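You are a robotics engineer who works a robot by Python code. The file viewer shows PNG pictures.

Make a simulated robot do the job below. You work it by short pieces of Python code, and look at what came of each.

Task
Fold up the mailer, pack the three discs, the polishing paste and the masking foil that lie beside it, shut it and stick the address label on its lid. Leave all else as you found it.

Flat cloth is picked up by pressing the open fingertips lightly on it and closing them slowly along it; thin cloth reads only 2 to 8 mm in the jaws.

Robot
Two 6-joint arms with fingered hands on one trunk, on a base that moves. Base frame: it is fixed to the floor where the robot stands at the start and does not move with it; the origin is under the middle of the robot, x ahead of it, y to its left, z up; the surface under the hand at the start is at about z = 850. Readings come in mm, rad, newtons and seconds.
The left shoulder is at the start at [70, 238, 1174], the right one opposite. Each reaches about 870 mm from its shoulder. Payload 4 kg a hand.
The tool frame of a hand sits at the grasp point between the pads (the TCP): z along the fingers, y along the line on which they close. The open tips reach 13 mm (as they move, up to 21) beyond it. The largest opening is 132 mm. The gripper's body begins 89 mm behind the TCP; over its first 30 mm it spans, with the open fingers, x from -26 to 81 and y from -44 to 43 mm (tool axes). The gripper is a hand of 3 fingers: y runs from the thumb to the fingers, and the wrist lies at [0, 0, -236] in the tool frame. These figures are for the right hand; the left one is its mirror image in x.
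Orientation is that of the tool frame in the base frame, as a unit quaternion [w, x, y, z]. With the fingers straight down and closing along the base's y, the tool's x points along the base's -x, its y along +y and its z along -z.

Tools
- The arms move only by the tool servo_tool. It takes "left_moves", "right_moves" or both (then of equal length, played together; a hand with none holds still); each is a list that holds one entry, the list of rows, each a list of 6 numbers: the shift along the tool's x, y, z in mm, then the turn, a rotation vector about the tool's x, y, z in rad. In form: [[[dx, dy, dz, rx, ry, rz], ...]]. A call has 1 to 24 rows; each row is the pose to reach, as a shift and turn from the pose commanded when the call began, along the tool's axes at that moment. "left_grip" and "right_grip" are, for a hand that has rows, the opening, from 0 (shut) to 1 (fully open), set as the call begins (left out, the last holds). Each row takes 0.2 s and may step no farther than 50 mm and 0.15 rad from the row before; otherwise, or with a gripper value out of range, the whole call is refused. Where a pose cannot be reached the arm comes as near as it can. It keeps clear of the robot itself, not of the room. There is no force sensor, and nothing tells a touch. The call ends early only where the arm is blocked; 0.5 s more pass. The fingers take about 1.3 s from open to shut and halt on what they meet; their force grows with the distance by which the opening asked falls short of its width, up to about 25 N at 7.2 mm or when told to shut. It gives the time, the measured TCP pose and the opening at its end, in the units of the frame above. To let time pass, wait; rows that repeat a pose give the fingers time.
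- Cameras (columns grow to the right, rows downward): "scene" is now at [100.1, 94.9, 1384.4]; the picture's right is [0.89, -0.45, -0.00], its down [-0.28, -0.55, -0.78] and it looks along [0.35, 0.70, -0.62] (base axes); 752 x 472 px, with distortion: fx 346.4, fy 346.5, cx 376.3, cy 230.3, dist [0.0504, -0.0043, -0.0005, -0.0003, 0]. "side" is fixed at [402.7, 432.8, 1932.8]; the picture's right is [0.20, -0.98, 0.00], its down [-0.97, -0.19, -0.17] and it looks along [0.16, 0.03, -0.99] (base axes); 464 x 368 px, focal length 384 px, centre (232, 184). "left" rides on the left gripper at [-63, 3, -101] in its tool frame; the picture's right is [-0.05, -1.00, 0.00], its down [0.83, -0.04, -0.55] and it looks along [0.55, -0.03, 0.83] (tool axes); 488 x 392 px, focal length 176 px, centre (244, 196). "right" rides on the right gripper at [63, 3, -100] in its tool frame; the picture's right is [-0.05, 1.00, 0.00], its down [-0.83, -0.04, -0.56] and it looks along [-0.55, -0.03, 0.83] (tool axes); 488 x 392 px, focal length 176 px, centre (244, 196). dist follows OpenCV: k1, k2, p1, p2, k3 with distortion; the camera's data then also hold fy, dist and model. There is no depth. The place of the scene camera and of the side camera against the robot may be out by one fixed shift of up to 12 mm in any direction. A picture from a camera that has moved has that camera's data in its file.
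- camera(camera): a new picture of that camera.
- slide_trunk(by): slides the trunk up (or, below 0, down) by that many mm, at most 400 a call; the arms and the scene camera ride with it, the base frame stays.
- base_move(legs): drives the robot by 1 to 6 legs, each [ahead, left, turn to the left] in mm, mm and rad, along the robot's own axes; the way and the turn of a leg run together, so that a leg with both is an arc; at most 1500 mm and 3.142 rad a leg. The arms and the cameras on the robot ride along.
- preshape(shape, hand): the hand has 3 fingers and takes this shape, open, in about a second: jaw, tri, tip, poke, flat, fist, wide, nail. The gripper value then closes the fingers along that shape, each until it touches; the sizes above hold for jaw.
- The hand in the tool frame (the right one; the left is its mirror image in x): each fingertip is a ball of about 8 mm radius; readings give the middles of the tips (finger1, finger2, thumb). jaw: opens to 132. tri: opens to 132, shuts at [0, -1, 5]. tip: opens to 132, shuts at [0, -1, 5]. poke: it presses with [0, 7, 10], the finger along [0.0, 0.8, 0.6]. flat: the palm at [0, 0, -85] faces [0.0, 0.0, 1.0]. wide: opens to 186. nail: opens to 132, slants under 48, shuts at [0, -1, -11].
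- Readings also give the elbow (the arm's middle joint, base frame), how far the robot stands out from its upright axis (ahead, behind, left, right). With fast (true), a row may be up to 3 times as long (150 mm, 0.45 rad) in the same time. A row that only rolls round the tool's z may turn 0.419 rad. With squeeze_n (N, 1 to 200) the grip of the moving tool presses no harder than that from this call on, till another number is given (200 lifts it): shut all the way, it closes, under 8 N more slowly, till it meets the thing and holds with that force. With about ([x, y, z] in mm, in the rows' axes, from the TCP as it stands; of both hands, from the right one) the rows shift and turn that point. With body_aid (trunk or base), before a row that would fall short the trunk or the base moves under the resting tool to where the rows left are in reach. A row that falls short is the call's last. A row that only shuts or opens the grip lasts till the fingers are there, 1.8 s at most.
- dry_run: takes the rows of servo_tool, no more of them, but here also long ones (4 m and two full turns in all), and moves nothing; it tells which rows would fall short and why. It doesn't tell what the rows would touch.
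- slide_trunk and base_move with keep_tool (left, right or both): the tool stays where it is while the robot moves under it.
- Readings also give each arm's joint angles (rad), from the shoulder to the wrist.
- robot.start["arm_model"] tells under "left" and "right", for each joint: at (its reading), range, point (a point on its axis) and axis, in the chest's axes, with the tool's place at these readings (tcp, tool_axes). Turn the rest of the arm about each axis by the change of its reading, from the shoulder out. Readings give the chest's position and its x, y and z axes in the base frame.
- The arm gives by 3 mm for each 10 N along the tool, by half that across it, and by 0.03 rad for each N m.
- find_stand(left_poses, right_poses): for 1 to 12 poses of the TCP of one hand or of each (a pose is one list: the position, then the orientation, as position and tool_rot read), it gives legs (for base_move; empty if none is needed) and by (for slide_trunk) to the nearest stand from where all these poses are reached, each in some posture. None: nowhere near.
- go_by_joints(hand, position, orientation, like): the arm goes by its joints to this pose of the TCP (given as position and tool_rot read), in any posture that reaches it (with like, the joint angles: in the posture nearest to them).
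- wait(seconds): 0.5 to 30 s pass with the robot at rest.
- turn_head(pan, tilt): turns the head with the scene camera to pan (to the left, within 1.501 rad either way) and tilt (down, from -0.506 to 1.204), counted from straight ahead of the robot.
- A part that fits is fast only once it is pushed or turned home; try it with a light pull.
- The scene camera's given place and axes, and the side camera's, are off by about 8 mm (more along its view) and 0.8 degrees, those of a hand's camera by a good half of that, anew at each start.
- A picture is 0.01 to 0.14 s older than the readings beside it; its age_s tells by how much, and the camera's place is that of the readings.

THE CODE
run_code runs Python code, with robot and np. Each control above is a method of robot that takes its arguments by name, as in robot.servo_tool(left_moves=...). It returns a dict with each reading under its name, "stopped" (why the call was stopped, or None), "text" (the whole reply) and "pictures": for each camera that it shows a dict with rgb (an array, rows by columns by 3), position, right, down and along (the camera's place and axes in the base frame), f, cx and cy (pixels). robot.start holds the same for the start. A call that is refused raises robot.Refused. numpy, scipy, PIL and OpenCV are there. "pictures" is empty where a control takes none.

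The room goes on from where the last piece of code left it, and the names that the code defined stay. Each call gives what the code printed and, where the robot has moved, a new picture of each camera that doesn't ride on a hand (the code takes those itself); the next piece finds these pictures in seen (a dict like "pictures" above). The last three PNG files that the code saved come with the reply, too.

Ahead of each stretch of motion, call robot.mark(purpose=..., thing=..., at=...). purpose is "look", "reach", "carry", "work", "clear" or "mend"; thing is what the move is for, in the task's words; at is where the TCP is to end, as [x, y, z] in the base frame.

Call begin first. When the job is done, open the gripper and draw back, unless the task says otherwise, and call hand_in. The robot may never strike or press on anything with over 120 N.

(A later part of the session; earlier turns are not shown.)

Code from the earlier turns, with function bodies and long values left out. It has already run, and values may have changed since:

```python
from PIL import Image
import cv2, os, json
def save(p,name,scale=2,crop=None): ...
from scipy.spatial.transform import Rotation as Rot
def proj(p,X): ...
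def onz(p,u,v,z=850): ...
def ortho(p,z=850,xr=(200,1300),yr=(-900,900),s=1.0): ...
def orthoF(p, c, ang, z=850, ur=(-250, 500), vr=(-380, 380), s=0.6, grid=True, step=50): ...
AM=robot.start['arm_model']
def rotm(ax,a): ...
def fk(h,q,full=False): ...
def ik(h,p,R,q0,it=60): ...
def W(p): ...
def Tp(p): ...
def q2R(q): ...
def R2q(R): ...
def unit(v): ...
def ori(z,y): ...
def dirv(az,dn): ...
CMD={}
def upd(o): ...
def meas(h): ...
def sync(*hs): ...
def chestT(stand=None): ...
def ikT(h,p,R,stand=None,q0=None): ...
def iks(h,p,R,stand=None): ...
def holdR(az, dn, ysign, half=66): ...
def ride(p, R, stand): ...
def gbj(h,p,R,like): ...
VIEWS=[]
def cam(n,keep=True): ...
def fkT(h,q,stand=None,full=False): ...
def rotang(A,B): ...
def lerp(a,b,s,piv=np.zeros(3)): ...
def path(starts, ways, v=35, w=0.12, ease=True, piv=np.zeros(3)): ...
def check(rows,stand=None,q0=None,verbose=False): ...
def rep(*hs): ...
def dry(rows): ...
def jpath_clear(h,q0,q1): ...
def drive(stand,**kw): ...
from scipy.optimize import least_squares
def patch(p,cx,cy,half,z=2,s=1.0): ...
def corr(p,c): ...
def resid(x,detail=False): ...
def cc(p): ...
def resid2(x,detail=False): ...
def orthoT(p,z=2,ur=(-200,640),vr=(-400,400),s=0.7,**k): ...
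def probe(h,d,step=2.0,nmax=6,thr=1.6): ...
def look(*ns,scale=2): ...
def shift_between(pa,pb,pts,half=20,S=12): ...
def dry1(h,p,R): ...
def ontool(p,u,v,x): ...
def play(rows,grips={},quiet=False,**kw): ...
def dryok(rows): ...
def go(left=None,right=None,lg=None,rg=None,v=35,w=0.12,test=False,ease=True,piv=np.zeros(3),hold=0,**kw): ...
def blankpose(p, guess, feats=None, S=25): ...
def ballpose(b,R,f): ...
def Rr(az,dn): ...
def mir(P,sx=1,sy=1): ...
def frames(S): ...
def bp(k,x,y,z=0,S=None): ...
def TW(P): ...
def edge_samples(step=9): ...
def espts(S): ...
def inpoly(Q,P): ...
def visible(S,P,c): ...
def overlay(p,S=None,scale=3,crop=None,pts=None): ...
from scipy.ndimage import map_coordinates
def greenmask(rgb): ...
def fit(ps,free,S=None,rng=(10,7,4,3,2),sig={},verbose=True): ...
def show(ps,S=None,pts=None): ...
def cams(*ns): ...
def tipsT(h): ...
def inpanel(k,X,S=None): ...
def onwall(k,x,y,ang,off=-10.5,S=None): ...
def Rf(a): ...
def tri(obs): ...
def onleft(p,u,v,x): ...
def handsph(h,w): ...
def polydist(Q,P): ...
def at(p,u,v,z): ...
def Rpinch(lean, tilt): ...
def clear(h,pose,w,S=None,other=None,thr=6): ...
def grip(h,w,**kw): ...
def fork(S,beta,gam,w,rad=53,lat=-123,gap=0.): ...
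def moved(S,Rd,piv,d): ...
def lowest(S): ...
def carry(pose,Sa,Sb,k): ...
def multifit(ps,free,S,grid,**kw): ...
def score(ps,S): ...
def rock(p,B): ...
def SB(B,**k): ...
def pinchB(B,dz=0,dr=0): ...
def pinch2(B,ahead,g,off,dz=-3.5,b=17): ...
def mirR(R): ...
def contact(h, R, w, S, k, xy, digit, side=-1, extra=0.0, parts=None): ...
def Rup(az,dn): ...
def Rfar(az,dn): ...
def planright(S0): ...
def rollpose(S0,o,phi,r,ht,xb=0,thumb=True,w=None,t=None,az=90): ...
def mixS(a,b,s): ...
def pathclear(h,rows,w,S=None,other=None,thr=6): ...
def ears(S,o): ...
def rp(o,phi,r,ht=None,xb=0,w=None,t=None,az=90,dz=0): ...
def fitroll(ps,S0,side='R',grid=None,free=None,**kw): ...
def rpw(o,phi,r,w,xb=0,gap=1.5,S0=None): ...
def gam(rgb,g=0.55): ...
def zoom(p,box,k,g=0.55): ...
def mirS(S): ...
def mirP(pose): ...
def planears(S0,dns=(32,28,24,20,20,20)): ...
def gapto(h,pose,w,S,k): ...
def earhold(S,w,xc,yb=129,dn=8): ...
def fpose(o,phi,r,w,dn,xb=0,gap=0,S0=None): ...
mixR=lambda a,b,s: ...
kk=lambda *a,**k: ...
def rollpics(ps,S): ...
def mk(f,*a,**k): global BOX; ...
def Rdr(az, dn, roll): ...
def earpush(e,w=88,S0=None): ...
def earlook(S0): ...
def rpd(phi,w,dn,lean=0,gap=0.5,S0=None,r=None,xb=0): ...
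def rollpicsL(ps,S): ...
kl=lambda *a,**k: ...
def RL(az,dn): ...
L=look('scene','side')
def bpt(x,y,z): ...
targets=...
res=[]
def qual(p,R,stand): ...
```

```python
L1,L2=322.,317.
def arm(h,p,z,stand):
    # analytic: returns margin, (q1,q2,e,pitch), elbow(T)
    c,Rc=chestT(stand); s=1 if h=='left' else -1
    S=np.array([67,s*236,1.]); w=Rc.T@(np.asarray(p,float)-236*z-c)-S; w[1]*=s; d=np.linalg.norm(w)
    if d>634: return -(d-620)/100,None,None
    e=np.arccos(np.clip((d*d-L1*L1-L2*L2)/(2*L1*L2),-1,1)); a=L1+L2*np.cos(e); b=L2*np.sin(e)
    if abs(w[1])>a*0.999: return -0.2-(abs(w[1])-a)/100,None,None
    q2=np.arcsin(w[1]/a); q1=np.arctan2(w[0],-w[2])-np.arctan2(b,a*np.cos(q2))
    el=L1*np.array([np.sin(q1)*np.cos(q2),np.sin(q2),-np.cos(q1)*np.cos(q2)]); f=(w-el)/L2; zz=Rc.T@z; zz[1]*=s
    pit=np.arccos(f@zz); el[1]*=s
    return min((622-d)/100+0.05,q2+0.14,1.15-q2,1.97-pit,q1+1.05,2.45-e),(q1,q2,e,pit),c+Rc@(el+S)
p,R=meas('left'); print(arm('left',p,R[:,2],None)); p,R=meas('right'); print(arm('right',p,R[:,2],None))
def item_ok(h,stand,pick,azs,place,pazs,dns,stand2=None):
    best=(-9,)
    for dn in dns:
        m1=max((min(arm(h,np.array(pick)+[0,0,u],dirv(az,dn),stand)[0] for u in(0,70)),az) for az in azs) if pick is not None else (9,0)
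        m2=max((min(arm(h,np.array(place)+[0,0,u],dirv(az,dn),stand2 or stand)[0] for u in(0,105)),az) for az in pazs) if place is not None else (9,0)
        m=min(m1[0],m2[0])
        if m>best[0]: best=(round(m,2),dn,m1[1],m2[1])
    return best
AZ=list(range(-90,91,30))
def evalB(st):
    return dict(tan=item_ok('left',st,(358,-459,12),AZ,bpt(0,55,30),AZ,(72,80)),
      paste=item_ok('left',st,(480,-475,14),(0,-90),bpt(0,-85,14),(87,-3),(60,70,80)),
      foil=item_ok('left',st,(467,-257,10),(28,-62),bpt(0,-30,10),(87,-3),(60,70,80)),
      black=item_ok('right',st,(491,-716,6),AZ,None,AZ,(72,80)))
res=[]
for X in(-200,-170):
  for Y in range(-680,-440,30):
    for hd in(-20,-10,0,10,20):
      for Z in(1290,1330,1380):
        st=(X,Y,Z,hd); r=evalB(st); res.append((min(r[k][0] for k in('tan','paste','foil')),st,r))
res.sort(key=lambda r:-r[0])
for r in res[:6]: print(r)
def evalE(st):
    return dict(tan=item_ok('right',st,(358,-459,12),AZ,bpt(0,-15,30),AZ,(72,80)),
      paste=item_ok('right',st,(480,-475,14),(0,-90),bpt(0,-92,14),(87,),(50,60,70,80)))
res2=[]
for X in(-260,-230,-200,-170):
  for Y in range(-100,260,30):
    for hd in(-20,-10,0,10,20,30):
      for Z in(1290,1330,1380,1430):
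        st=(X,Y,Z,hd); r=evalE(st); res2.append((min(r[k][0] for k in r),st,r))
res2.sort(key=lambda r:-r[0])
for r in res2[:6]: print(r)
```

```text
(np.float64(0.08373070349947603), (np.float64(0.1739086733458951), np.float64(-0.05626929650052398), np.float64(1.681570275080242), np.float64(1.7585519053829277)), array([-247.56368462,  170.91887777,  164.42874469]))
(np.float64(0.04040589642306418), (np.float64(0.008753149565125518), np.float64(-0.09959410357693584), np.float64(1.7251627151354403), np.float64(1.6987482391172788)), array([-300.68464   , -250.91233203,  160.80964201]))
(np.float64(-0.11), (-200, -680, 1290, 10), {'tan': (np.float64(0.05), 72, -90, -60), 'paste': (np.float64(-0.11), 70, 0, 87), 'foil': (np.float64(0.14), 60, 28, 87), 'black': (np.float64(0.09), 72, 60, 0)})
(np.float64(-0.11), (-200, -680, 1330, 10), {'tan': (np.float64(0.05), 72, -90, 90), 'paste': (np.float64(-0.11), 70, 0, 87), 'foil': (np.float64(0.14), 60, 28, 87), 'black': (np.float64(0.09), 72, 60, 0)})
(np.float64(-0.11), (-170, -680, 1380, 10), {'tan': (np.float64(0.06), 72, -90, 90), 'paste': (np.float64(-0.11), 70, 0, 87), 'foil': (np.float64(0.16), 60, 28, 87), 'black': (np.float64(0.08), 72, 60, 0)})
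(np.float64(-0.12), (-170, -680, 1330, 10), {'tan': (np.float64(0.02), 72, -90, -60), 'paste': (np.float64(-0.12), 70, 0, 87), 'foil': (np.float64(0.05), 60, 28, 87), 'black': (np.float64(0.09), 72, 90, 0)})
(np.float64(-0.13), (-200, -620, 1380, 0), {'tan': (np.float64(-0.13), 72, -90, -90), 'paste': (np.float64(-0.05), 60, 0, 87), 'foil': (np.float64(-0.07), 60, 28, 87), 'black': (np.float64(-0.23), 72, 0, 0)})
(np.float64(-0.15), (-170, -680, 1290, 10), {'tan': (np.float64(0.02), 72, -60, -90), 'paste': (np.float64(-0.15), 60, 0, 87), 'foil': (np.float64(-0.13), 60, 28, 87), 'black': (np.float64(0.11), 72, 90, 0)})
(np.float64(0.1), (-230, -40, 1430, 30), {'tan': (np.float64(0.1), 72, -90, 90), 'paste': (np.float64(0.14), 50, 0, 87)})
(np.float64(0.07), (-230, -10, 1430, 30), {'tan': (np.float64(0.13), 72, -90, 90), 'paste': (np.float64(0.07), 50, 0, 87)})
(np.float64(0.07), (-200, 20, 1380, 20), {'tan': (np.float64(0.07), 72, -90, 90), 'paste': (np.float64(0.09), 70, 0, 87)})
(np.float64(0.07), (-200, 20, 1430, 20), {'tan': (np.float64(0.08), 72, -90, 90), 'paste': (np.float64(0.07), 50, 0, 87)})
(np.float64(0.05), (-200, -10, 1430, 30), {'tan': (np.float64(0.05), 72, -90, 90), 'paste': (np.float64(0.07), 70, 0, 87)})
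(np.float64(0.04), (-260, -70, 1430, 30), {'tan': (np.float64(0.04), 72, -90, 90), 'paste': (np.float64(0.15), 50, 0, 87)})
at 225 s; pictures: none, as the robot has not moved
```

```python
A_=AM['left']; pts=[np.array(p,float) for p in A_['point']]; axs=[np.array(a,float) for a in A_['axis']]; q_at=A_['at']
# bring model to zero configuration
P0=[p.copy() for p in pts]; X0=[a.copy() for a in axs]
for j in range(7):
    if np.linalg.norm(X0[j])<0.5: continue
    Rj=rotm(X0[j],-q_at[j])
    for k in range(j+1,7): P0[k]=P0[j]+Rj@(P0[k]-P0[j]); X0[k]=Rj@X0[k]
print(np.round(P0,1),np.round(X0,2))
U=(P0[3]-P0[1])[[0,2]]; Fv=(P0[5]-P0[3])[[0,2]]; print(U,Fv)
r2=lambda a:np.array([[np.cos(a),-np.sin(a)],[np.sin(a),np.cos(a)]])
EE=np.linspace(0.2,2.6,400); WW=np.array([U+r2(e)@Fv for e in EE]); DD=np.linalg.norm(WW,axis=1)
def arm(h,p,z,stand):
    c,Rc=chestT(stand); s=1 if h=='left' else -1
    S=np.array([67,s*236,1.]); w=Rc.T@(np.asarray(p,float)-236*z-c)-S; w[1]*=s; d=np.linalg.norm(w)
    if d>DD.max(): return -(d-620)/100,None,None
    e=np.interp(-d,-DD,EE); b,a=U+r2(e)@Fv; a=-a
    if abs(w[1])>a*0.999: return -0.3-(abs(w[1])-a)/100,None,None
    q2=np.arcsin(w[1]/a); q1=np.arctan2(w[0],-w[2])-np.arctan2(b,a*np.cos(q2))
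    Rs=rotm([0,-1,0],q1)@rotm([1,0,0],q2); el=Rs@np.array([U[0],0,U[1]]); f=Rs@np.array([np.sin(e),0,-np.cos(e)]); zz=Rc.T@z; zz[1]*=s
    pit=np.arccos(f@zz); el[1]*=s
    return min((627-d)/100,q2+0.14,1.25-q2,1.97-pit,q1+1.05,2.45-e),np.round((q1,q2,e,pit),2),(c+Rc@(el+S)).round(0)
p,R=meas('left'); print(arm('left',p,R[:,2],None),DD.max()); p,R=meas('right'); print(arm('right',p,R[:,2],None))
def evalB(st):
    return dict(tan=item_ok('left',st,(358,-459,12),AZ,bpt(0,-55,30),AZ,(72,80)),
      paste=item_ok('left',st,(480,-475,14),(0,-90),bpt(0,92,14),(87,),(60,70,80)),
      foil=item_ok('left',st,(467,-257,10),(28,),bpt(0,42,10),(-3,),(60,70,80)),
      black=item_ok('right',st,(491,-716,6),AZ,None,AZ,(72,80)))
res=[]
for X in(-230,-200,-170):
  for Y in range(-740,-480,25):
    for hd in(-10,-5,0,5,10,15,20):
      for Z in(1290,1330,1380):
        st=(X,Y,Z,hd); r=evalB(st); res.append((min(r[k][0] for k in r),st,r))
res.sort(key=lambda r:-r[0])
for r in res[:6]: print(str(r).replace('np.float64',''))
def evalE(st):
    return dict(tan=item_ok('right',st,(358,-459,12),AZ,bpt(0,-15,30),AZ,(72,80)),
      paste=item_ok('right',st,(480,-475,14),(0,),bpt(0,-92,14),(87,),(60,70,80)))
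res2=[]
for X in(-260,-230,-200,-170):
  for Y in range(-100,260,30):
    for hd in(0,10,20,30):
      for Z in(1330,1380,1430):
        st=(X,Y,Z,hd); r=evalE(st); res2.append((min(r[k][0] for k in r),st,r))
res2.sort(key=lambda r:-r[0])
for r in res2[:6]: print(str(r).replace('np.float64',''))
```

```text
[[  67.   166.1    0.9]
 [  67.   235.9    1. ]
 [  67.3  236.   -95.2]
 [  97.7  236.4 -319.5]
 [  68.1  236.5 -420.5]
 [  68.6  236.9 -635. ]
 [  68.8  237.  -690. ]] [[ 0. -1. -0.]
 [ 1.  0.  0.]
 [ 0.  0.  0.]
 [-0. -1. -0.]
 [-0. -0.  1.]
 [ 0. -1. -0.]
 [-0. -0.  1.]]
[  30.71792564 -320.46829388] [ -29.0840327  -315.56317056]
(np.float64(0.07684001258782384), array([ 0.08, -0.06,  1.87,  1.85]), array([-247.,  169.,  165.])) 638.8252003051425
(np.float64(0.027593077898090762), array([-0.09, -0.11,  1.91,  1.77]), array([-301., -247.,  161.]))
((-0.1), (-200, -740, 1290, 15), {'tan': ((0.05), 72, -90, -60), 'paste': ((-0.1), 70, 0, 87), 'foil': ((-0.04), 60, 28, -3), 'black': ((0.08), 72, 60, 0)})
((-0.1), (-170, -740, 1290, 15), {'tan': ((0.03), 72, -60, 90), 'paste': ((-0.1), 80, 0, 87), 'foil': ((-0.05), 70, 28, -3), 'black': ((0.1), 72, 90, 0)})
((-0.1), (-170, -740, 1330, 15), {'tan': ((0.07), 72, -90, 90), 'paste': ((-0.1), 70, 0, 87), 'foil': ((-0.09), 60, 28, -3), 'black': ((0.11), 72, 90, 0)})
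((-0.13), (-170, -715, 1380, 15), {'tan': ((0.03), 72, -90, 90), 'paste': ((-0.13), 70, 0, 87), 'foil': ((-0.09), 60, 28, -3), 'black': ((0.11), 72, 60, 0)})
((-0.16), (-170, -740, 1380, 10), {'tan': ((0.14), 72, -60, -90), 'paste': ((-0.0), 60, 0, 87), 'foil': ((-0.16), 60, 28, -3), 'black': ((-0.03), 72, 60, 0)})
((-0.18), (-170, -740, 1330, 20), {'tan': ((-0.03), 72, -90, 60), 'paste': ((-0.18), 70, 0, 87), 'foil': ((-0.11), 60, 28, -3), 'black': ((0.21), 72, 90, 0)})
((0.06), (-230, -40, 1430, 30), {'tan': ((0.06), 72, -90, 90), 'paste': ((0.09), 60, 0, 87)})
((0.02), (-260, -70, 1430, 30), {'tan': ((0.02), 72, -90, 90), 'paste': ((0.06), 60, 0, 87)})
((-0.01), (-200, 20, 1430, 20), {'tan': ((0.03), 72, -90, 90), 'paste': ((-0.01), 60, 0, 87)})
((-0.02), (-260, -70, 1380, 30), {'tan': ((-0.02), 72, -90, 90), 'paste': ((0.0), 60, 0, 87)})
((-0.04), (-260, -40, 1380, 30), {'tan': ((0.0), 72, -90, 90), 'paste': ((-0.04), 70, 0, 87)})
((-0.04), (-200, -10, 1430, 30), {'tan': ((-0.04), 72, 90, 90), 'paste': ((-0.01), 70, 0, 87)})
at 225 s; pictures: none, as the robot has not moved
```

```python
def dry1(h,ws):
    p0,R0=CMD[h]
    rows=[np.r_[R0.T@(np.asarray(p,float)-p0),Rot.from_matrix(R0.T@R).as_rotvec()].round(4).tolist() for p,R in ws]
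    return robot.dry_run(**{h+'_moves':[rows]})['text']
R0=CMD['left'][1]
for X,dn in((120,75),(200,75),(260,75)):
  for Y in(130,100,70,40,10):
    R=RL(0,dn)@rotm([0,0,1],np.pi)
    m=arm('left',(X,Y,12),R[:,2],None)
    t=dry1('left',[((77,140,110),R0),((X,170,60),R),((X,Y,12),R)])
    print(X,Y,m[1],t[:150].replace('\n',' | '))
```

```text
120 130 [ 0.07 -0.22  1.82  1.62] left hand would fall short: row 1, 3 (row 1: joint 5 at its end (1 is at the shoulder); short by 33.0 mm and 0.0 rad; the last pose is in reach with t
120 100 [ 0.07 -0.32  1.79  1.59] left hand would fall short: row 1, 3 (row 1: joint 5 at its end (1 is at the shoulder); short by 33.0 mm and 0.0 rad; no clear posture reaches the las
120 70 [ 0.06 -0.42  1.76  1.55] left hand would fall short: row 1, 3 (row 1: joint 5 at its end (1 is at the shoulder); short by 33.0 mm and 0.0 rad; no clear posture reaches the las
120 40 [ 0.06 -0.52  1.72  1.5 ] left hand would fall short: row 1, 3 (row 1: joint 5 at its end (1 is at the shoulder); short by 33.0 mm and 0.0 rad; no clear posture reaches the las
120 10 [ 0.06 -0.6   1.68  1.45] left hand would fall short: row 1, 3 (row 1: joint 5 at its end (1 is at the shoulder); short by 33.0 mm and 0.0 rad; no clear posture reaches the las
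200 130 [ 0.32 -0.16  1.5   1.56] left hand would fall short: row 1 (row 1: joint 5 at its end (1 is at the shoulder); short by 33.0 mm and 0.0 rad; another posture of the arm reaches 
200 100 [ 0.33 -0.24  1.48  1.54] left hand would fall short: row 1, 3 (row 1: joint 5 at its end (1 is at the shoulder); short by 33.0 mm and 0.0 rad; the last pose is in reach with t
200 70 [ 0.33 -0.31  1.44  1.52] left hand would fall short: row 1, 3 (row 1: joint 5 at its end (1 is at the shoulder); short by 33.0 mm and 0.0 rad; no clear posture reaches the las
200 40 [ 0.34 -0.38  1.4   1.49] left hand would fall short: row 1, 3 (row 1: joint 5 at its end (1 is at the shoulder); short by 33.0 mm and 0.0 rad; no clear posture reaches the las
200 10 [ 0.35 -0.44  1.35  1.46] left hand would fall short: row 1, 3 (row 1: joint 5 at its end (1 is at the shoulder); short by 33.0 mm and 0.0 rad; no clear posture reaches the las
260 130 [ 0.53 -0.13  1.19  1.46] left hand would fall short: row 1 (row 1: joint 5 at its end (1 is at the shoulder); short by 33.0 mm and 0.0 rad; another posture of the arm reaches 
260 100 [ 0.53 -0.19  1.17  1.45] left hand would fall short: row 1 (row 1: joint 5 at its end (1 is at the shoulder); short by 33.0 mm and 0.0 rad; another posture of the arm reaches 
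260 70 [ 0.55 -0.25  1.13  1.43] left hand would fall short: row 1, 3 (row 1: joint 5 at its end (1 is at the shoulder); short by 33.0 mm and 0.0 rad; the last pose is in reach with t
260 40 [ 0.56 -0.31  1.08  1.4 ] left hand would fall short: row 1, 3 (row 1: joint 5 at its end (1 is at the shoulder); short by 33.0 mm and 0.0 rad; the last pose is in reach with t
260 10 [ 0.59 -0.36  1.02  1.38] left hand would fall short: row 1, 3 (row 1: joint 5 at its end (1 is at the shoulder); short by 33.0 mm and 0.0 rad; no clear posture reaches the las
at 225 s; pictures: scene, side
```

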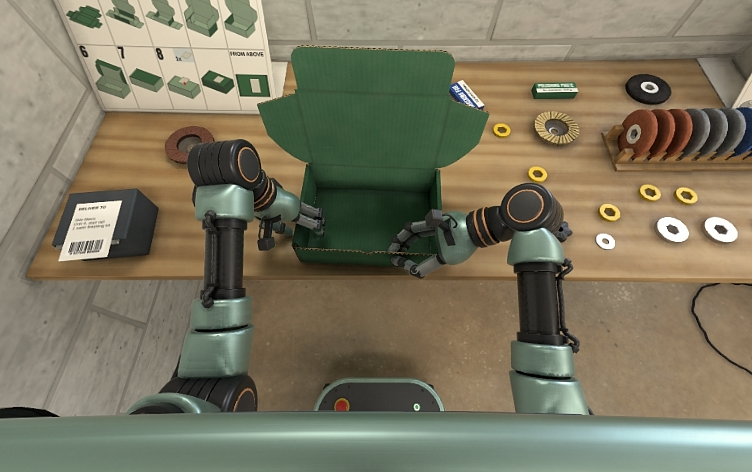

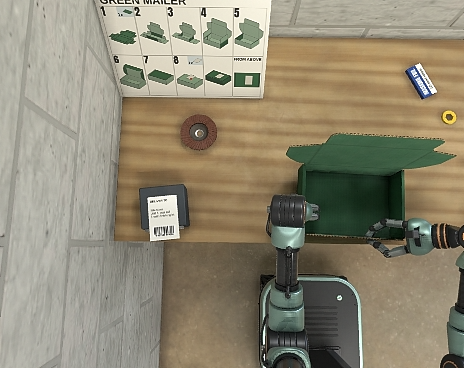

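```python
print('column',at(L['side'],333,352,-550),at(L['side'],365,352,-550),'base front',at(L['side'],320,278,-550),at(L['side'],360,320,-550))
def evalB(st):
    return dict(red=item_ok('left',st,None,AZ,bpt(0,-58,12),range(-90,121,15),(75,)),
      foil=item_ok('left',st,(467,-257,10),(28,),bpt(0,42,10),(-3,),(72,78,84)),
      black=item_ok('right',st,(491,-716,6),(-15,0,15),None,AZ,(78,)))
res=[]
for X in(-230,-200,-170,-150):
  for Y in range(-600,-380,25):
    for hd in(-5,0,5,10,15):
      for Z in(1330,1380):
        st=(X,Y,Z,hd); r=evalB(st); res.append((min(r[k][0] for k in r),st,r))
res.sort(key=lambda r:-r[0])
for r in res[:8]: print(str(r).replace('np.float64',''))
def evalE(st):
    return dict(tan=item_ok('right',st,(358,-459,12),AZ,bpt(0,-58,30),AZ,(75,)),black=item_ok('right',st,None,AZ,bpt(0,-58,20),AZ,(78,)),
      paste=item_ok('right',st,(480,-475,14),(0,),bpt(0,92,14),(87,),(55,60)))
res2=[]
for X in(-290,-260,-230,-200):
  for Y in range(-130,160,30):
    for hd in(10,20,30,40):
      for Z in(1330,1380,1430):
        st=(X,Y,Z,hd); r=evalE(st); res2.append((min(r[k][0] for k in r),st,r))
res2.sort(key=lambda r:-r[0])
for r in res2[:8]: print(str(r).replace('np.float64',''))
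```

```text
column [-432. -123. -550.] [-430. -251. -550.] base front [-143.  -77. -550.] [-307. -236. -550.]
((-0.22), (-150, -475, 1380, 15), {'red': ((0.32), 75, 0, -75), 'foil': ((-0.22), 78, 28, -3), 'black': ((0.4), 78, 15, 0)})
((-0.24), (-150, -450, 1330, 15), {'red': ((0.19), 75, 0, -75), 'foil': ((-0.24), 84, 28, -3), 'black': ((0.3), 78, 15, 0)})
((-0.25), (-170, -475, 1380, 15), {'red': ((0.32), 75, 0, -60), 'foil': ((-0.25), 72, 28, -3), 'black': ((0.42), 78, 15, 0)})
((-0.25), (-150, -450, 1380, 15), {'red': ((0.27), 75, 0, -75), 'foil': ((-0.25), 78, 28, -3), 'black': ((0.42), 78, 15, 0)})
((-0.26), (-170, -600, 1380, 15), {'red': ((0.35), 75, 0, 60), 'foil': ((-0.26), 72, 28, -3), 'black': ((0.24), 78, 15, 0)})
((-0.26), (-170, -450, 1330, 15), {'red': ((0.19), 75, 0, -60), 'foil': ((-0.26), 78, 28, -3), 'black': ((0.31), 78, 15, 0)})
((-0.26), (-170, -400, 1330, 10), {'red': ((0.11), 75, 0, -90), 'foil': ((-0.26), 84, 28, -3), 'black': ((0.34), 78, 15, 0)})
((-0.27), (-170, -450, 1380, 15), {'red': ((0.27), 75, 0, -60), 'foil': ((-0.27), 72, 28, -3), 'black': ((0.44), 78, 15, 0)})
((0.04), (-290, -100, 1430, 40), {'tan': ((0.04), 75, -90, 90), 'black': ((0.14), 78, 0, 90), 'paste': ((0.08), 55, 0, 87)})
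((0.03), (-290, -40, 1380, 30), {'tan': ((0.03), 75, -90, 90), 'black': ((0.06), 78, 0, 90), 'paste': ((0.04), 55, 0, 87)})
((-0.01), (-290, -130, 1430, 40), {'tan': ((0.1), 75, -90, 90), 'black': ((0.18), 78, 0, 90), 'paste': ((-0.01), 55, 0, 87)})
((-0.01), (-230, -10, 1430, 30), {'tan': ((-0.01), 75, -90, 90), 'black': ((0.02), 78, 0, 90), 'paste': ((0.01), 55, 0, 87)})
((-0.03), (-290, -70, 1430, 40), {'tan': ((-0.0), 75, -90, 90), 'black': ((0.11), 78, 0, 90), 'paste': ((-0.03), 55, 0, 87)})
((-0.03), (-260, -40, 1430, 30), {'tan': ((0.08), 75, -90, 90), 'black': ((0.1), 78, 0, 90), 'paste': ((-0.03), 55, 0, 87)})
((-0.06), (-290, -40, 1330, 30), {'tan': ((-0.06), 75, -90, 90), 'black': ((-0.04), 78, 0, 90), 'paste': ((-0.04), 55, 0, 87)})
((-0.07), (-290, -10, 1380, 30), {'tan': ((0.01), 75, -90, 90), 'black': ((0.03), 78, 0, 90), 'paste': ((-0.07), 55, 0, 87)})
at 225 s; pictures: none, as the robot has not moved
```

```python
LAY={'a':(-88,-3,85),'b':(28,-58,82),'c':(-42,50,-92),'d':(85,-3,-90)}
def evalE(st,lay):
    f,s,p=LAY[lay]
    return dict(tan=item_ok('right',st,(358,-459,12),(-90,-45,0,45,90,135),bpt(0,s,30),(45,70,90),(75,)),black=item_ok('right',st,None,AZ,bpt(0,s,20),(45,70,90),(78,)),
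      paste=item_ok('right',st,(480,-475,14),(0,),bpt(0,p,14),(87,),(65,78)),foil=item_ok('right',st,(467,-257,10),(-62,118),bpt(0,f,10),(87,),(76,84)))
res2=[]
for sx in(-130,-100,-70,-40):
  for sy in range(-440,-230,40):
    for hd in(40,50,60,70):
      c=np.array([sx,sy,0])-rotm([0,0,1],np.radians(hd))@np.array([67,-236,0])
      for Z in(1380,1430):
        for lay in 'ac':
          st=(round(c[0]),round(c[1]),Z,hd); r=evalE(st,lay); res2.append((min(r[k][0] for k in r),st,lay,r))
res2.sort(key=lambda r:-r[0])
for r in res2[:12]: print(str(r).replace('np.float64',''))
```

```text
((-0.09), (-303, -102, 1380, 40), 'a', {'tan': ((-0.09), 75, 135, 70), 'black': ((0.01), 78, 0, 70), 'paste': ((-0.04), 65, 0, 87), 'foil': ((0.03), 76, -62, 87)})
((-0.09), (-273, -102, 1430, 40), 'a', {'tan': ((-0.04), 75, -90, 90), 'black': ((0.06), 78, 0, 90), 'paste': ((-0.09), 65, 0, 87), 'foil': ((0.09), 76, -62, 87)})
((-0.1), (-294, -180, 1430, 50), 'a', {'tan': ((-0.1), 75, 135, 90), 'black': ((0.15), 78, 0, 90), 'paste': ((-0.08), 78, 0, 87), 'foil': ((0.08), 76, -62, 87)})
((-0.1), (-294, -180, 1430, 50), 'c', {'tan': ((-0.1), 75, 135, 90), 'black': ((0.0), 78, 0, 90), 'paste': ((-0.07), 78, 0, 87), 'foil': ((0.08), 76, -62, 87)})
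((-0.11), (-294, -220, 1430, 50), 'c', {'tan': ((-0.11), 75, 135, 90), 'black': ((-0.09), 78, 0, 90), 'paste': ((0.04), 78, 0, 87), 'foil': ((0.02), 76, -62, 87)})
((-0.12), (-294, -220, 1430, 50), 'a', {'tan': ((-0.11), 75, 135, 90), 'black': ((0.03), 78, 0, 90), 'paste': ((-0.12), 65, 0, 87), 'foil': ((0.02), 76, -62, 87)})
((-0.13), (-294, -260, 1430, 50), 'a', {'tan': ((-0.05), 75, -90, 90), 'black': ((-0.07), 78, 0, 90), 'paste': ((-0.13), 65, 0, 87), 'foil': ((-0.06), 76, -62, 87)})
((-0.13), (-294, -140, 1430, 50), 'a', {'tan': ((-0.11), 75, 135, 90), 'black': ((0.2), 78, 0, 90), 'paste': ((-0.13), 65, 0, 87), 'foil': ((0.09), 76, -62, 87)})
((-0.13), (-294, -140, 1430, 50), 'c', {'tan': ((-0.11), 75, 135, 90), 'black': ((0.13), 78, 0, 90), 'paste': ((-0.13), 65, 0, 87), 'foil': ((0.12), 76, -62, 87)})
((-0.14), (-303, -142, 1380, 40), 'a', {'tan': ((-0.03), 75, 135, 90), 'black': ((-0.04), 78, 0, 90), 'paste': ((-0.14), 65, 0, 87), 'foil': ((0.07), 76, -62, 87)})
((-0.14), (-278, -380, 1430, 60), 'a', {'tan': ((-0.05), 75, -90, 90), 'black': ((-0.05), 78, 0, 90), 'paste': ((-0.14), 78, 0, 87), 'foil': ((-0.06), 84, -62, 87)})
((-0.14), (-278, -380, 1430, 60), 'c', {'tan': ((-0.08), 75, -90, 90), 'black': ((-0.09), 78, 0, 90), 'paste': ((-0.14), 78, 0, 87), 'foil': ((-0.06), 84, -62, 87)})
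at 225 s; pictures: none, as the robot has not moved
```

```python
def evalB(st):
    return dict(tan=item_ok('left',st,(358,-459,12),(-90,-60,-30),bpt(0,-55,30),(-90,-45,0,45,90),(75,)),
      foil=item_ok('left',st,(467,-257,10),(28,),bpt(0,55,10),(87,-3,-93),(74,80)),
      paste=item_ok('left',st,(480,-475,14),(-90,),bpt(0,55,32),(87,-3,-93),(65,75)),
      black=item_ok('right',st,(491,-716,6),(0,30,60,90),None,AZ,(77,)))
res=[]
for X in(-200,-175,-150,-125):
  for Y in range(-760,-560,20):
    for hd in(0,5,10,15,20):
      for Z in(1290,1330,1380):
        st=(X,Y,Z,hd); r=evalB(st); res.append((min(r[k][0] for k in r),st,r))
res.sort(key=lambda r:-r[0])
for r in res[:12]: print(str(r).replace('np.float64',''))
```

```text
((-0.12), (-125, -740, 1290, 15), {'tan': ((-0.07), 75, -30, -90), 'foil': ((0.01), 80, 28, 87), 'paste': ((-0.12), 75, -90, 87), 'black': ((0.03), 77, 90, 0)})
((-0.21), (-125, -760, 1290, 15), {'tan': ((0.01), 75, -30, -90), 'foil': ((0.01), 74, 28, 87), 'paste': ((-0.21), 75, -90, 87), 'black': ((-0.01), 77, 90, 0)})
((-0.22), (-125, -720, 1290, 15), {'tan': ((-0.22), 75, -60, -90), 'foil': ((0.02), 80, 28, -93), 'paste': ((-0.11), 75, -90, -93), 'black': ((0.05), 77, 90, 0)})
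((-0.28), (-125, -700, 1330, 15), {'tan': ((-0.15), 75, -90, -90), 'foil': ((-0.0), 80, 28, -93), 'paste': ((-0.28), 75, -90, -93), 'black': ((0.12), 77, 90, 0)})
((-0.3), (-125, -720, 1330, 15), {'tan': ((-0.05), 75, -60, -90), 'foil': ((-0.02), 74, 28, 87), 'paste': ((-0.3), 75, -90, 87), 'black': ((0.07), 77, 90, 0)})
((-0.31), (-125, -600, 1330, 15), {'tan': ((-0.31), 75, -90, 90), 'foil': ((-0.02), 74, 28, -93), 'paste': ((-0.3), 75, -90, -93), 'black': ((0.18), 77, 30, 0)})
((-0.32), (-125, -740, 1330, 15), {'tan': ((0.02), 75, -60, -90), 'foil': ((0.04), 74, 28, 87), 'paste': ((-0.32), 75, -90, 87), 'black': ((0.03), 77, 90, 0)})
((-0.32), (-125, -680, 1330, 15), {'tan': ((-0.32), 75, -90, -90), 'foil': ((0.05), 80, 28, -93), 'paste': ((-0.27), 75, -90, -93), 'black': ((0.13), 77, 60, 0)})
((-0.34), (-125, -740, 1380, 10), {'tan': ((-0.23), 75, -60, -90), 'foil': ((-0.14), 74, 28, 87), 'paste': ((-0.34), 75, -90, 87), 'black': ((-0.05), 77, 90, 0)})
((-0.34), (-125, -680, 1290, 20), {'tan': ((-0.21), 75, -90, 90), 'foil': ((0.04), 74, 28, 87), 'paste': ((-0.34), 75, -90, 87), 'black': ((0.07), 77, 30, 0)})
((-0.34), (-125, -660, 1290, 20), {'tan': ((-0.27), 75, -90, 90), 'foil': ((0.02), 80, 28, 87), 'paste': ((-0.34), 75, -90, 87), 'black': ((0.06), 77, 30, 0)})
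((-0.34), (-125, -640, 1290, 20), {'tan': ((-0.32), 75, -90, -90), 'foil': ((-0.02), 80, 28, 87), 'paste': ((-0.34), 75, -90, 87), 'black': ((0.07), 77, 30, 0)})
at 225 s; pictures: none, as the robot has not moved
```

```python
def evalE(st):
    return dict(tanp=item_ok('right',st,(358,-459,12),range(-135,181,22),None,(),(73,)),tanb=item_ok('right',st,None,(),bpt(0,-5,30),(45,60,75,90,105),(73,)),
      black=item_ok('right',st,None,AZ,bpt(0,-5,20),(45,60,75,90,105),(77,)),
      paste=item_ok('right',st,(480,-475,14),(0,),bpt(0,80,14),(87,),(56,62)),foil=item_ok('right',st,(467,-257,10),(-62,),bpt(0,-88,10),(87,),(76,)))
rng=np.random.default_rng(0); out=[]
for x0 in([-280,-100,1430,40],[-290,-40,1380,32],[-280,-250,1450,52]):
    x=np.array(x0,float); f=lambda x:min(v[0] for v in evalE(tuple(x)).values()); fx=f(x)
    for it in range(160):
        y=x+rng.normal(size=4)*[15,20,20,3]*(1-it/200); y[2]=min(y[2],1480); fy=f(y)
        if fy>=fx: x,fx=y,fy
    print(x.round(0),fx,str(evalE(tuple(x))).replace('np.float64',''))
```

```text
[-252.  -64. 1446.   38.] 0.08 {'tanp': ((0.13), 73, -113, 0), 'tanb': ((0.15), 73, 0, 105), 'black': ((0.15), 77, 0, 105), 'paste': ((0.08), 56, 0, 87), 'foil': ((0.09), 76, -62, 87)}
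[-261.  -60. 1430.   36.] 0.07 {'tanp': ((0.14), 73, -113, 0), 'tanb': ((0.14), 73, 0, 105), 'black': ((0.13), 77, 0, 90), 'paste': ((0.08), 56, 0, 87), 'foil': ((0.07), 76, -62, 87)}
[-264. -141. 1476.   50.] 0.08 {'tanp': ((0.1), 73, -135, 0), 'tanb': ((0.25), 73, 0, 105), 'black': ((0.2), 77, 0, 105), 'paste': ((0.08), 56, 0, 87), 'foil': ((0.08), 76, -62, 87)}
at 225 s; pictures: none, as the robot has not moved
```

```python
FL=rotm([0,0,1],np.pi)
def circ(c,r,z,n=24): return [np.array([c[0]+r*np.cos(a),c[1]+r*np.sin(a),z]) for a in np.linspace(0,2*np.pi,n,endpoint=False)]
def mark_on(p,pts,box,k,g=0.7):
    im=zoom(p,box,k,g).copy(); q=cc(p)
    for X in pts:
        u,v=proj(q,W(X)); cv2.circle(im,(int((u+.5-box[0])*k),int((v+.5-box[1])*k)),2,(0,255,255),-1)
    return im
Image.fromarray(np.hstack([mark_on(L['side'],circ((303,390),51,16),(165,100,235,170),10),mark_on(L['scene'],circ((303,390),51,16),(155,110,225,180),10)])).save('a.png')
pl,Rl=CMD['left']; pr,Rr_=CMD['right']
Rred=RL(18,75)@FL
wl=[(pl+[8,2,70],rotm([0,1,0],np.radians(-14))@Rl),((110,190,118),mixR(rotm([0,1,0],np.radians(-20))@Rl,Rred,0.3)),((215,335,115),RL(18,68)@FL),((283,383,85),Rred)]
wr=[(pr+[0,-25,55],Rr_),((10,-170,150),Rfar(65,45)),((20,-250,165),Rfar(30,52)),((25,-300,170),Rfar(0,55))]
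rows=go(left=wl,right=wr,test=True)
pathclear('left',rows['left'][:6],46); print('--'); pathclear('left',rows['left'][5:],130); print('--'); pathclear('right',rows['right'],34)
print(ikT('left',(303,390,16.5),Rred,None,[0.8,0.3,0,0.7,0.2,-1.2,-1.5]))
```

```text
right hand would fall short: row 11, 12, 13, 14, 15, 16, 17 (row 11: joint 3 at its end (1 is at the shoulder); short by 15.0 mm and 0.122 rad; the last pose is in reach with the trunk moved by 100.0 mm; with body_aid the robot looks for a place from which the rows are in reach)
left fingertips at the last pose, as now bent (base frame): [[693.0, 553.0, 926.0], [713.0, 565.0, 932.0], [672.0, 614.0, 930.0]]
right fingertips at the last pose, as now bent (base frame): [[573.0, -136.0, 1025.0], [554.0, -140.0, 1012.0], [560.0, -124.0, 1019.0]]
 check left: n=17 err=0.0 margin=0.15 jump=0.15 end=[0.71, 0.36, 0.0, 1.05, 0.24, -1.53, -1.44]
 check right: n=17 err=44.0 margin=0.00 jump=0.14 end=[-0.27, 0.22, 0.0, 2.51, 0.14, -1.72, 1.76]
--
--
(array([ 0.83580508,  0.31198058,  0.        ,  0.62757353,  0.19194578,
       -1.22958959, -1.50446974]), np.float64(0.04136680687284179))
at 225 s; pictures: scene, side, a.png
```

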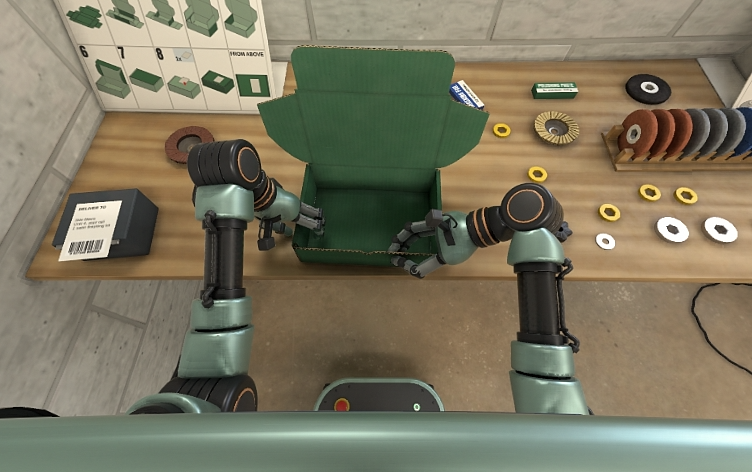

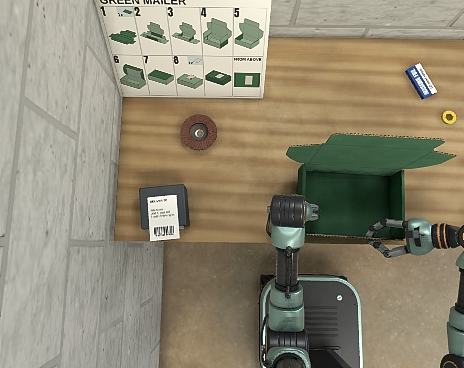

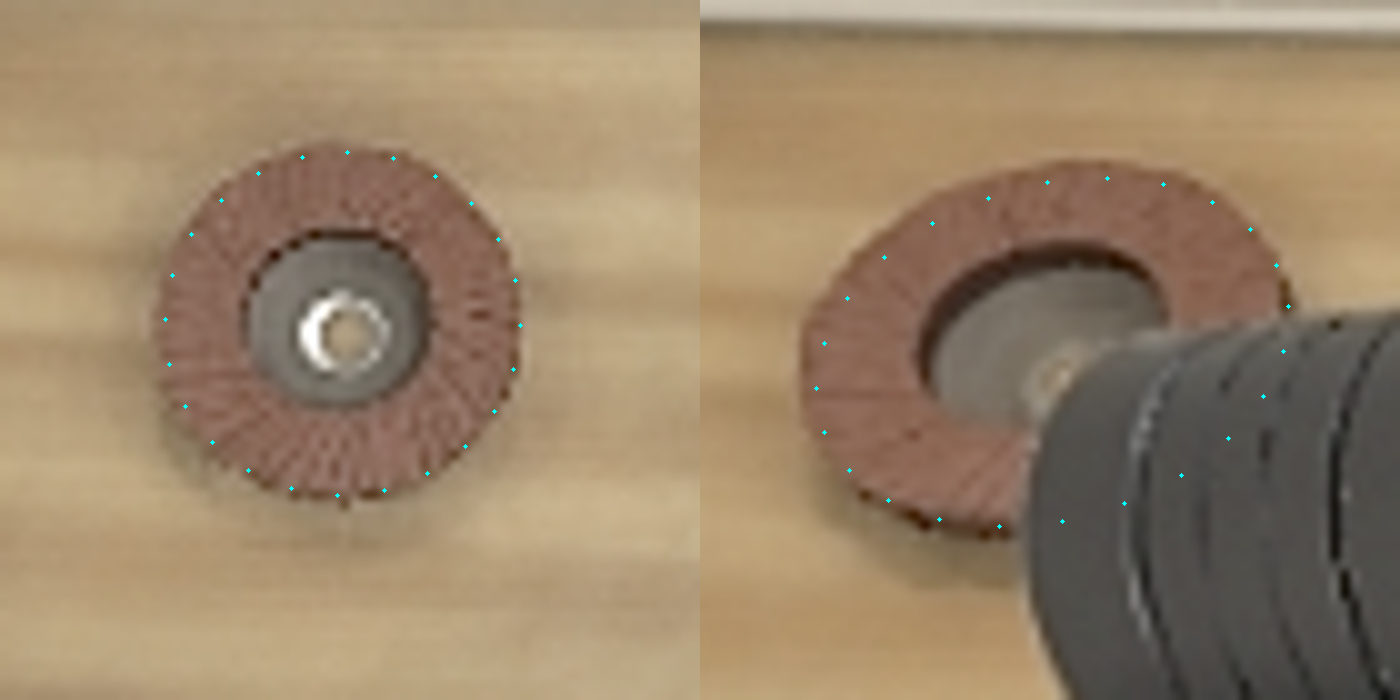

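```python
wr=[(pr+[0,-25,55],Rr_),((25,-170,145),Rfar(70,45)),((70,-255,150),Rfar(35,53)),((115,-315,145),Rfar(0,60))]
wl[-1]=((285,385,85),Rred)
rows=go(left=wl,right=wr,test=True)
pathclear('left',rows['left'][:6],46); pathclear('left',rows['left'][5:],130); pathclear('right',rows['right'][:6],34); pathclear('right',rows['right'][5:],34)
if dryok(rows):
    robot.mark(purpose='clear',thing='mailer',at=W(wr[-1][0]).tolist())
    grip('right',32)
    play({h:r[:5] for h,r in rows.items()},quiet=True)
    robot.mark(purpose='reach',thing='red disc',at=W((304,392,18)).tolist())
    play({h:r[5:] for h,r in rows.items()},{'left':130})
    L=look('left','scene','side')
```

```text
check left: n=17 err=0.0 margin=0.15 jump=0.14 end=[0.72, 0.36, 0.0, 1.03, 0.24, -1.52, -1.44]
 check right: n=17 err=0.0 margin=0.15 jump=0.14 end=[0.04, 0.2, 0.0, 2.25, 0.18, -1.76, 1.7]
right width 30.9 [[11.6, 23.4, 5.0], [-11.6, 22.9, 5.2], [-0.2, -24.9, 3.9]] t 226.5
 left: t=230.8 at [286.9 383.4  84.9] dev [ 1.9 -1.6 -0.1] rot [-0.1 -0.3 -0.2] w=130.0
 right: t=230.8 at [ 114.9 -311.8  147.5] dev [-0.1  3.2  2.5] rot [-0.1 -0.2  0. ] w=31.7
at 231 s; pictures: scene, side, a.png, b.png, c.png
```

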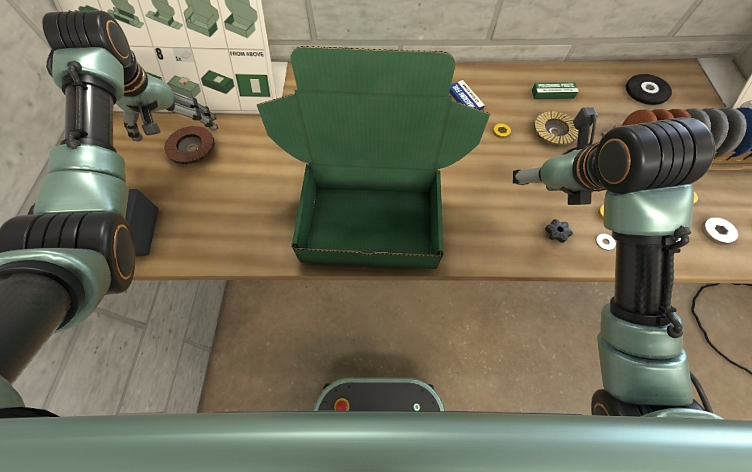

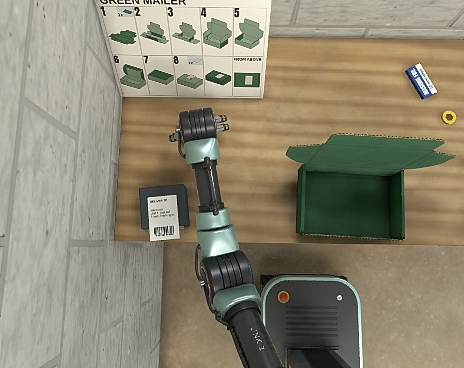

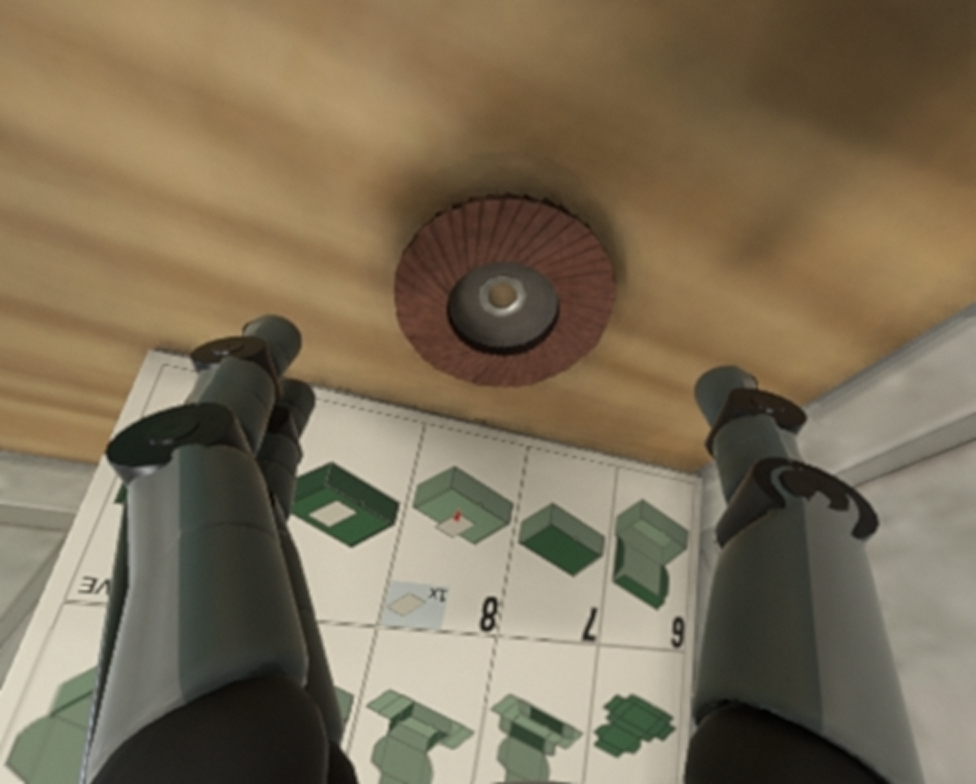

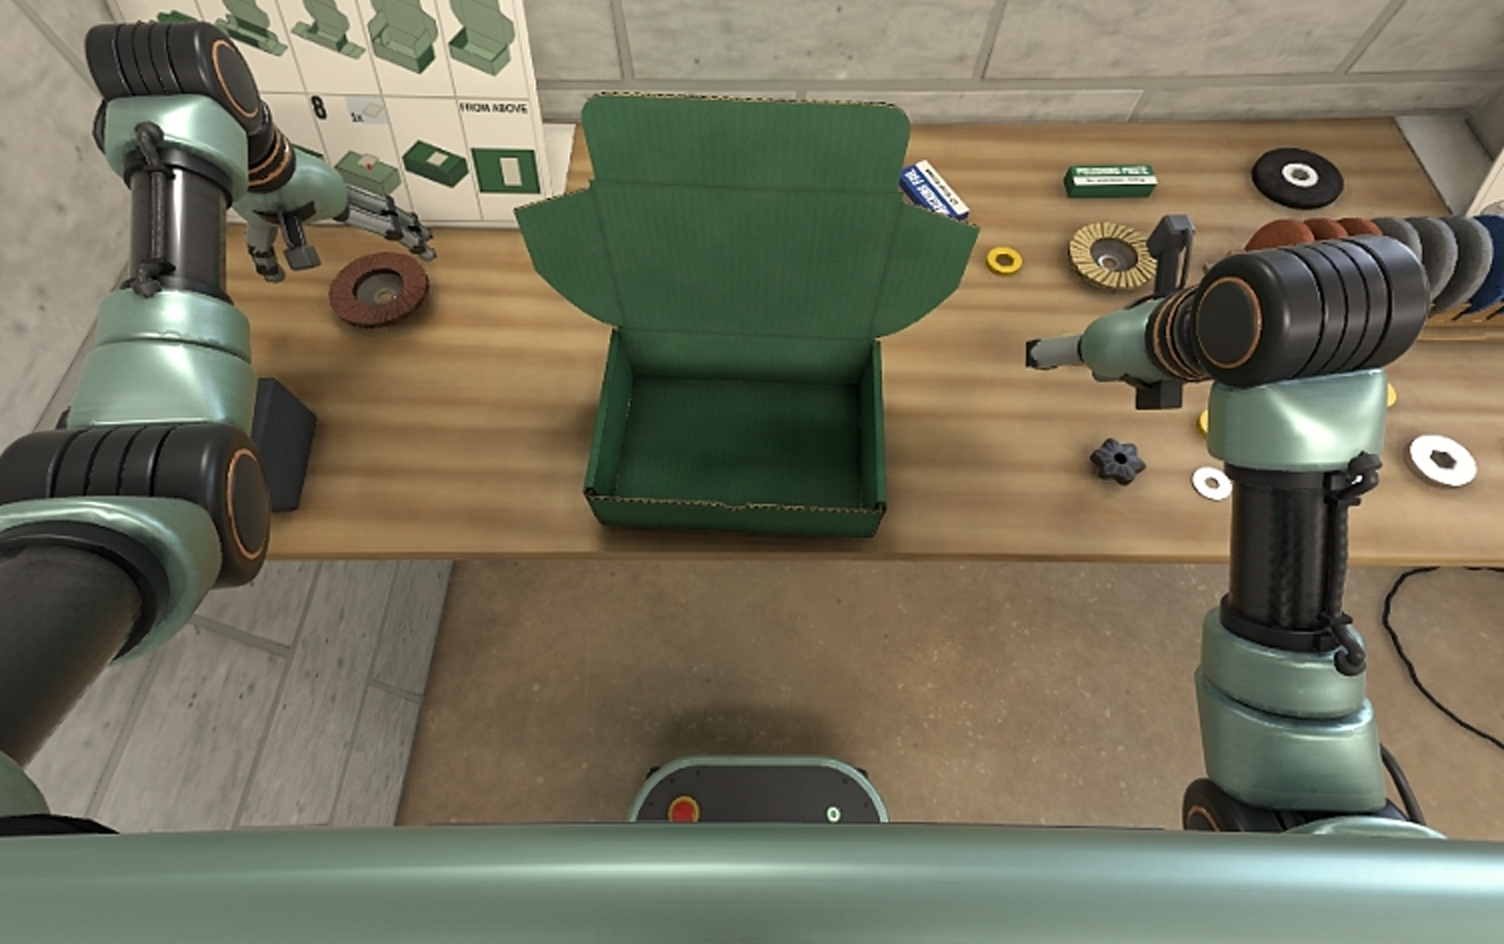

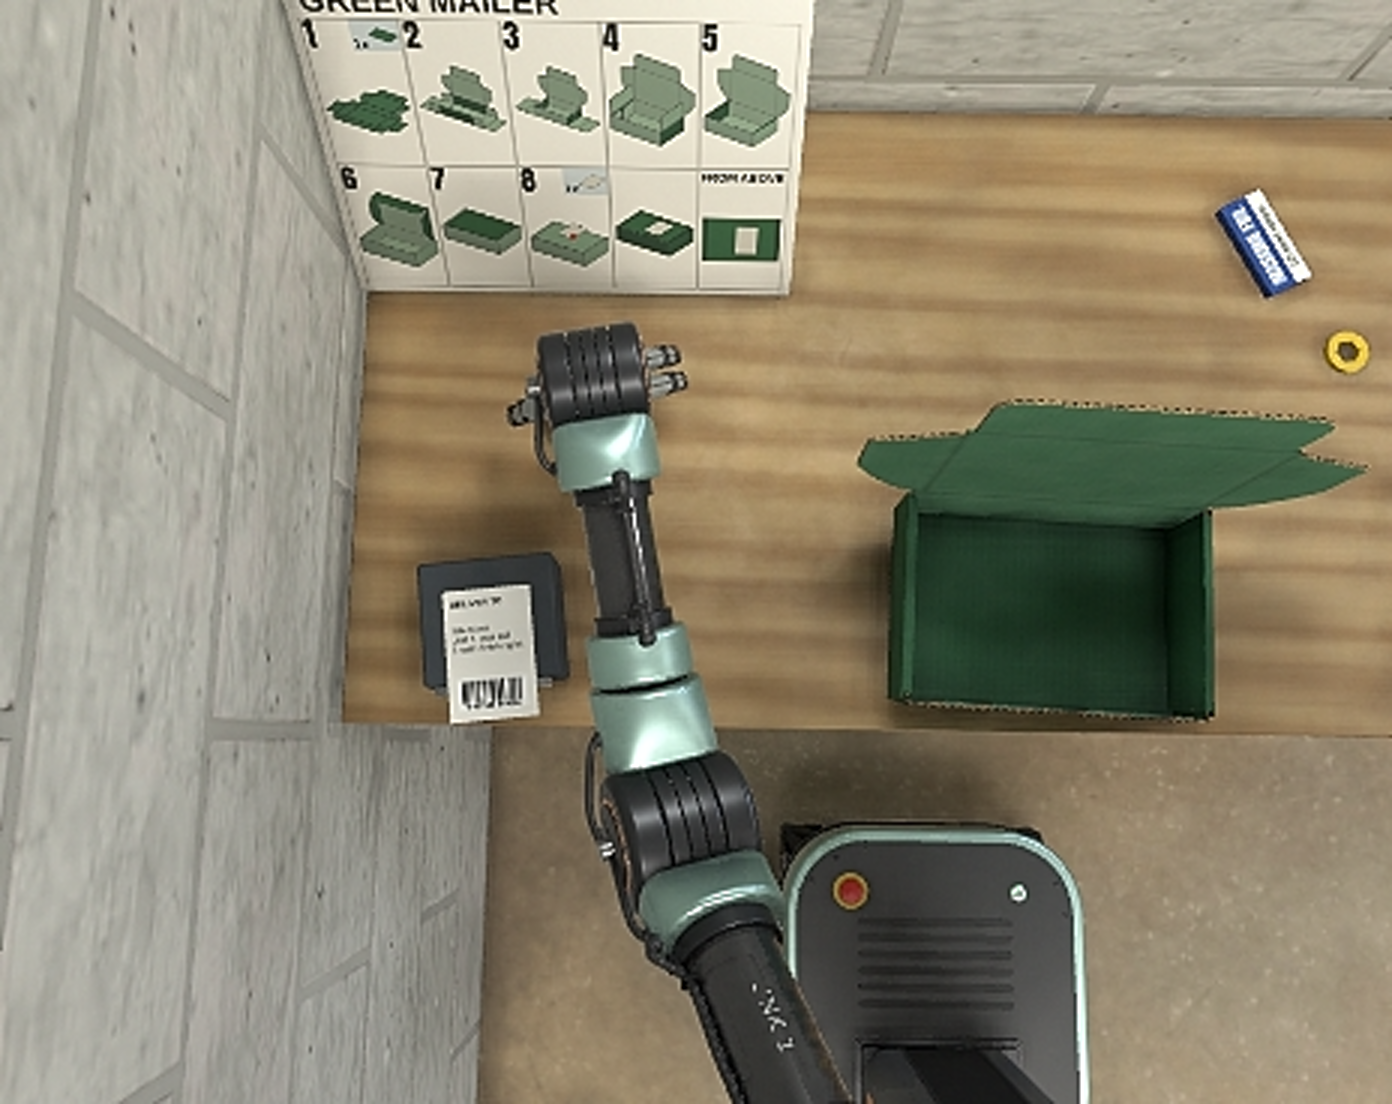

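```python
def fitcirc(ps,c,r,z,fixz=False,rngs=(5,3,2),n=60,col=None,mask=None):
    x=np.array([c[0],c[1],r,z],float); an=np.linspace(0,2*np.pi,n,endpoint=False); qs=[cc(p) for p in ps]
    P=lambda x:np.stack([x[0]+x[2]*np.cos(an),x[1]+x[2]*np.sin(an),x[3]+0*an],1)
    for R_ in rngs:
        M=[]
        for p,q in zip(ps,qs):
            uv=proj(q,TW(P(x))); d=np.roll(uv,-1,0)-np.roll(uv,1,0); nn=np.stack([-d[:,1],d[:,0]],1); nn/=np.linalg.norm(nn,axis=1)[:,None]
            ts=np.arange(-R_-1,R_+1.01,0.25); X=uv[:,None]+ts[None,:,None]*nn[:,None]
            I=np.log(p['rgb'].astype(float)+10); I=np.stack([map_coordinates(I[...,k],[X[...,1],X[...,0]],order=1) for k in range(3)],-1)
            if col is not None: I=(I@np.array(col))[...,None]
            g=np.linalg.norm(I[:,8:]-I[:,:-8],axis=2); j=g.argmax(1); M.append((uv+ts[4:-4][j][:,None]*nn,nn))
        res=lambda y:np.r_[np.concatenate([((proj(q,TW(P(y)))-t)*nn).sum(1) for q,(t,nn) in zip(qs,M)]),(y[3]-z)*(100 if fixz else 0.02)]
        so=least_squares(res,x,loss='cauchy',f_scale=0.5); x=so.x
    return x.round(1),np.median(np.abs(so.fun)).round(2)
sd=[v for v in VIEWS if v['name']=='side'][-2]
for ps in([L['left']],[L['scene']],[sd]): print(ps[0]['name'],fitcirc(ps,(304,392),53,20,True,col=(1,-1,0)))
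for ps in([L['left'],L['scene']],[L['left'],sd],[L['left'],L['scene'],sd]): print(fitcirc(ps,(304,392),53,20,col=(1,-1,0)))
x,_=fitcirc([L['left'],L['scene'],sd],(304,392),53,20,col=(1,-1,0))
print('hole',at(L['left'],251.2,147,2),at(L['scene'],192.5,148.5,2))
Image.fromarray(np.hstack([mark_on(L['left'],circ(x,x[2],x[3]),(182,75,322,215),5),mark_on(L['scene'],circ(x,x[2],x[3]),(155,110,225,180),10)])).save('a.png')
BOX=fit([L['scene'],L['side']],['x','y','yaw','F','B','lid'],rng=(4,3,2))
```

```text
left (array([300.1, 389.6,  51.9,  20. ]), np.float64(0.29))
scene (array([300.6, 388.9,  54.3,  20. ]), np.float64(0.35))
side (array([301.8, 390.6,  52.9,  20. ]), np.float64(0.21))
(array([303.4, 391.1,  53.8,  15.1]), np.float64(0.3))
(array([302.7, 390.7,  53.3,  16.1]), np.float64(0.25))
(array([303.1, 390.9,  53.6,  15.5]), np.float64(0.26))
hole [302. 391.   2.] [303. 391.   2.]
{'x': 105.3, 'y': -23.7, 'yaw': -2.8, 'F': 87.3, 'B': 88.0, 'lid': 0.9} med 0.06
at 231 s; pictures: a.png
```

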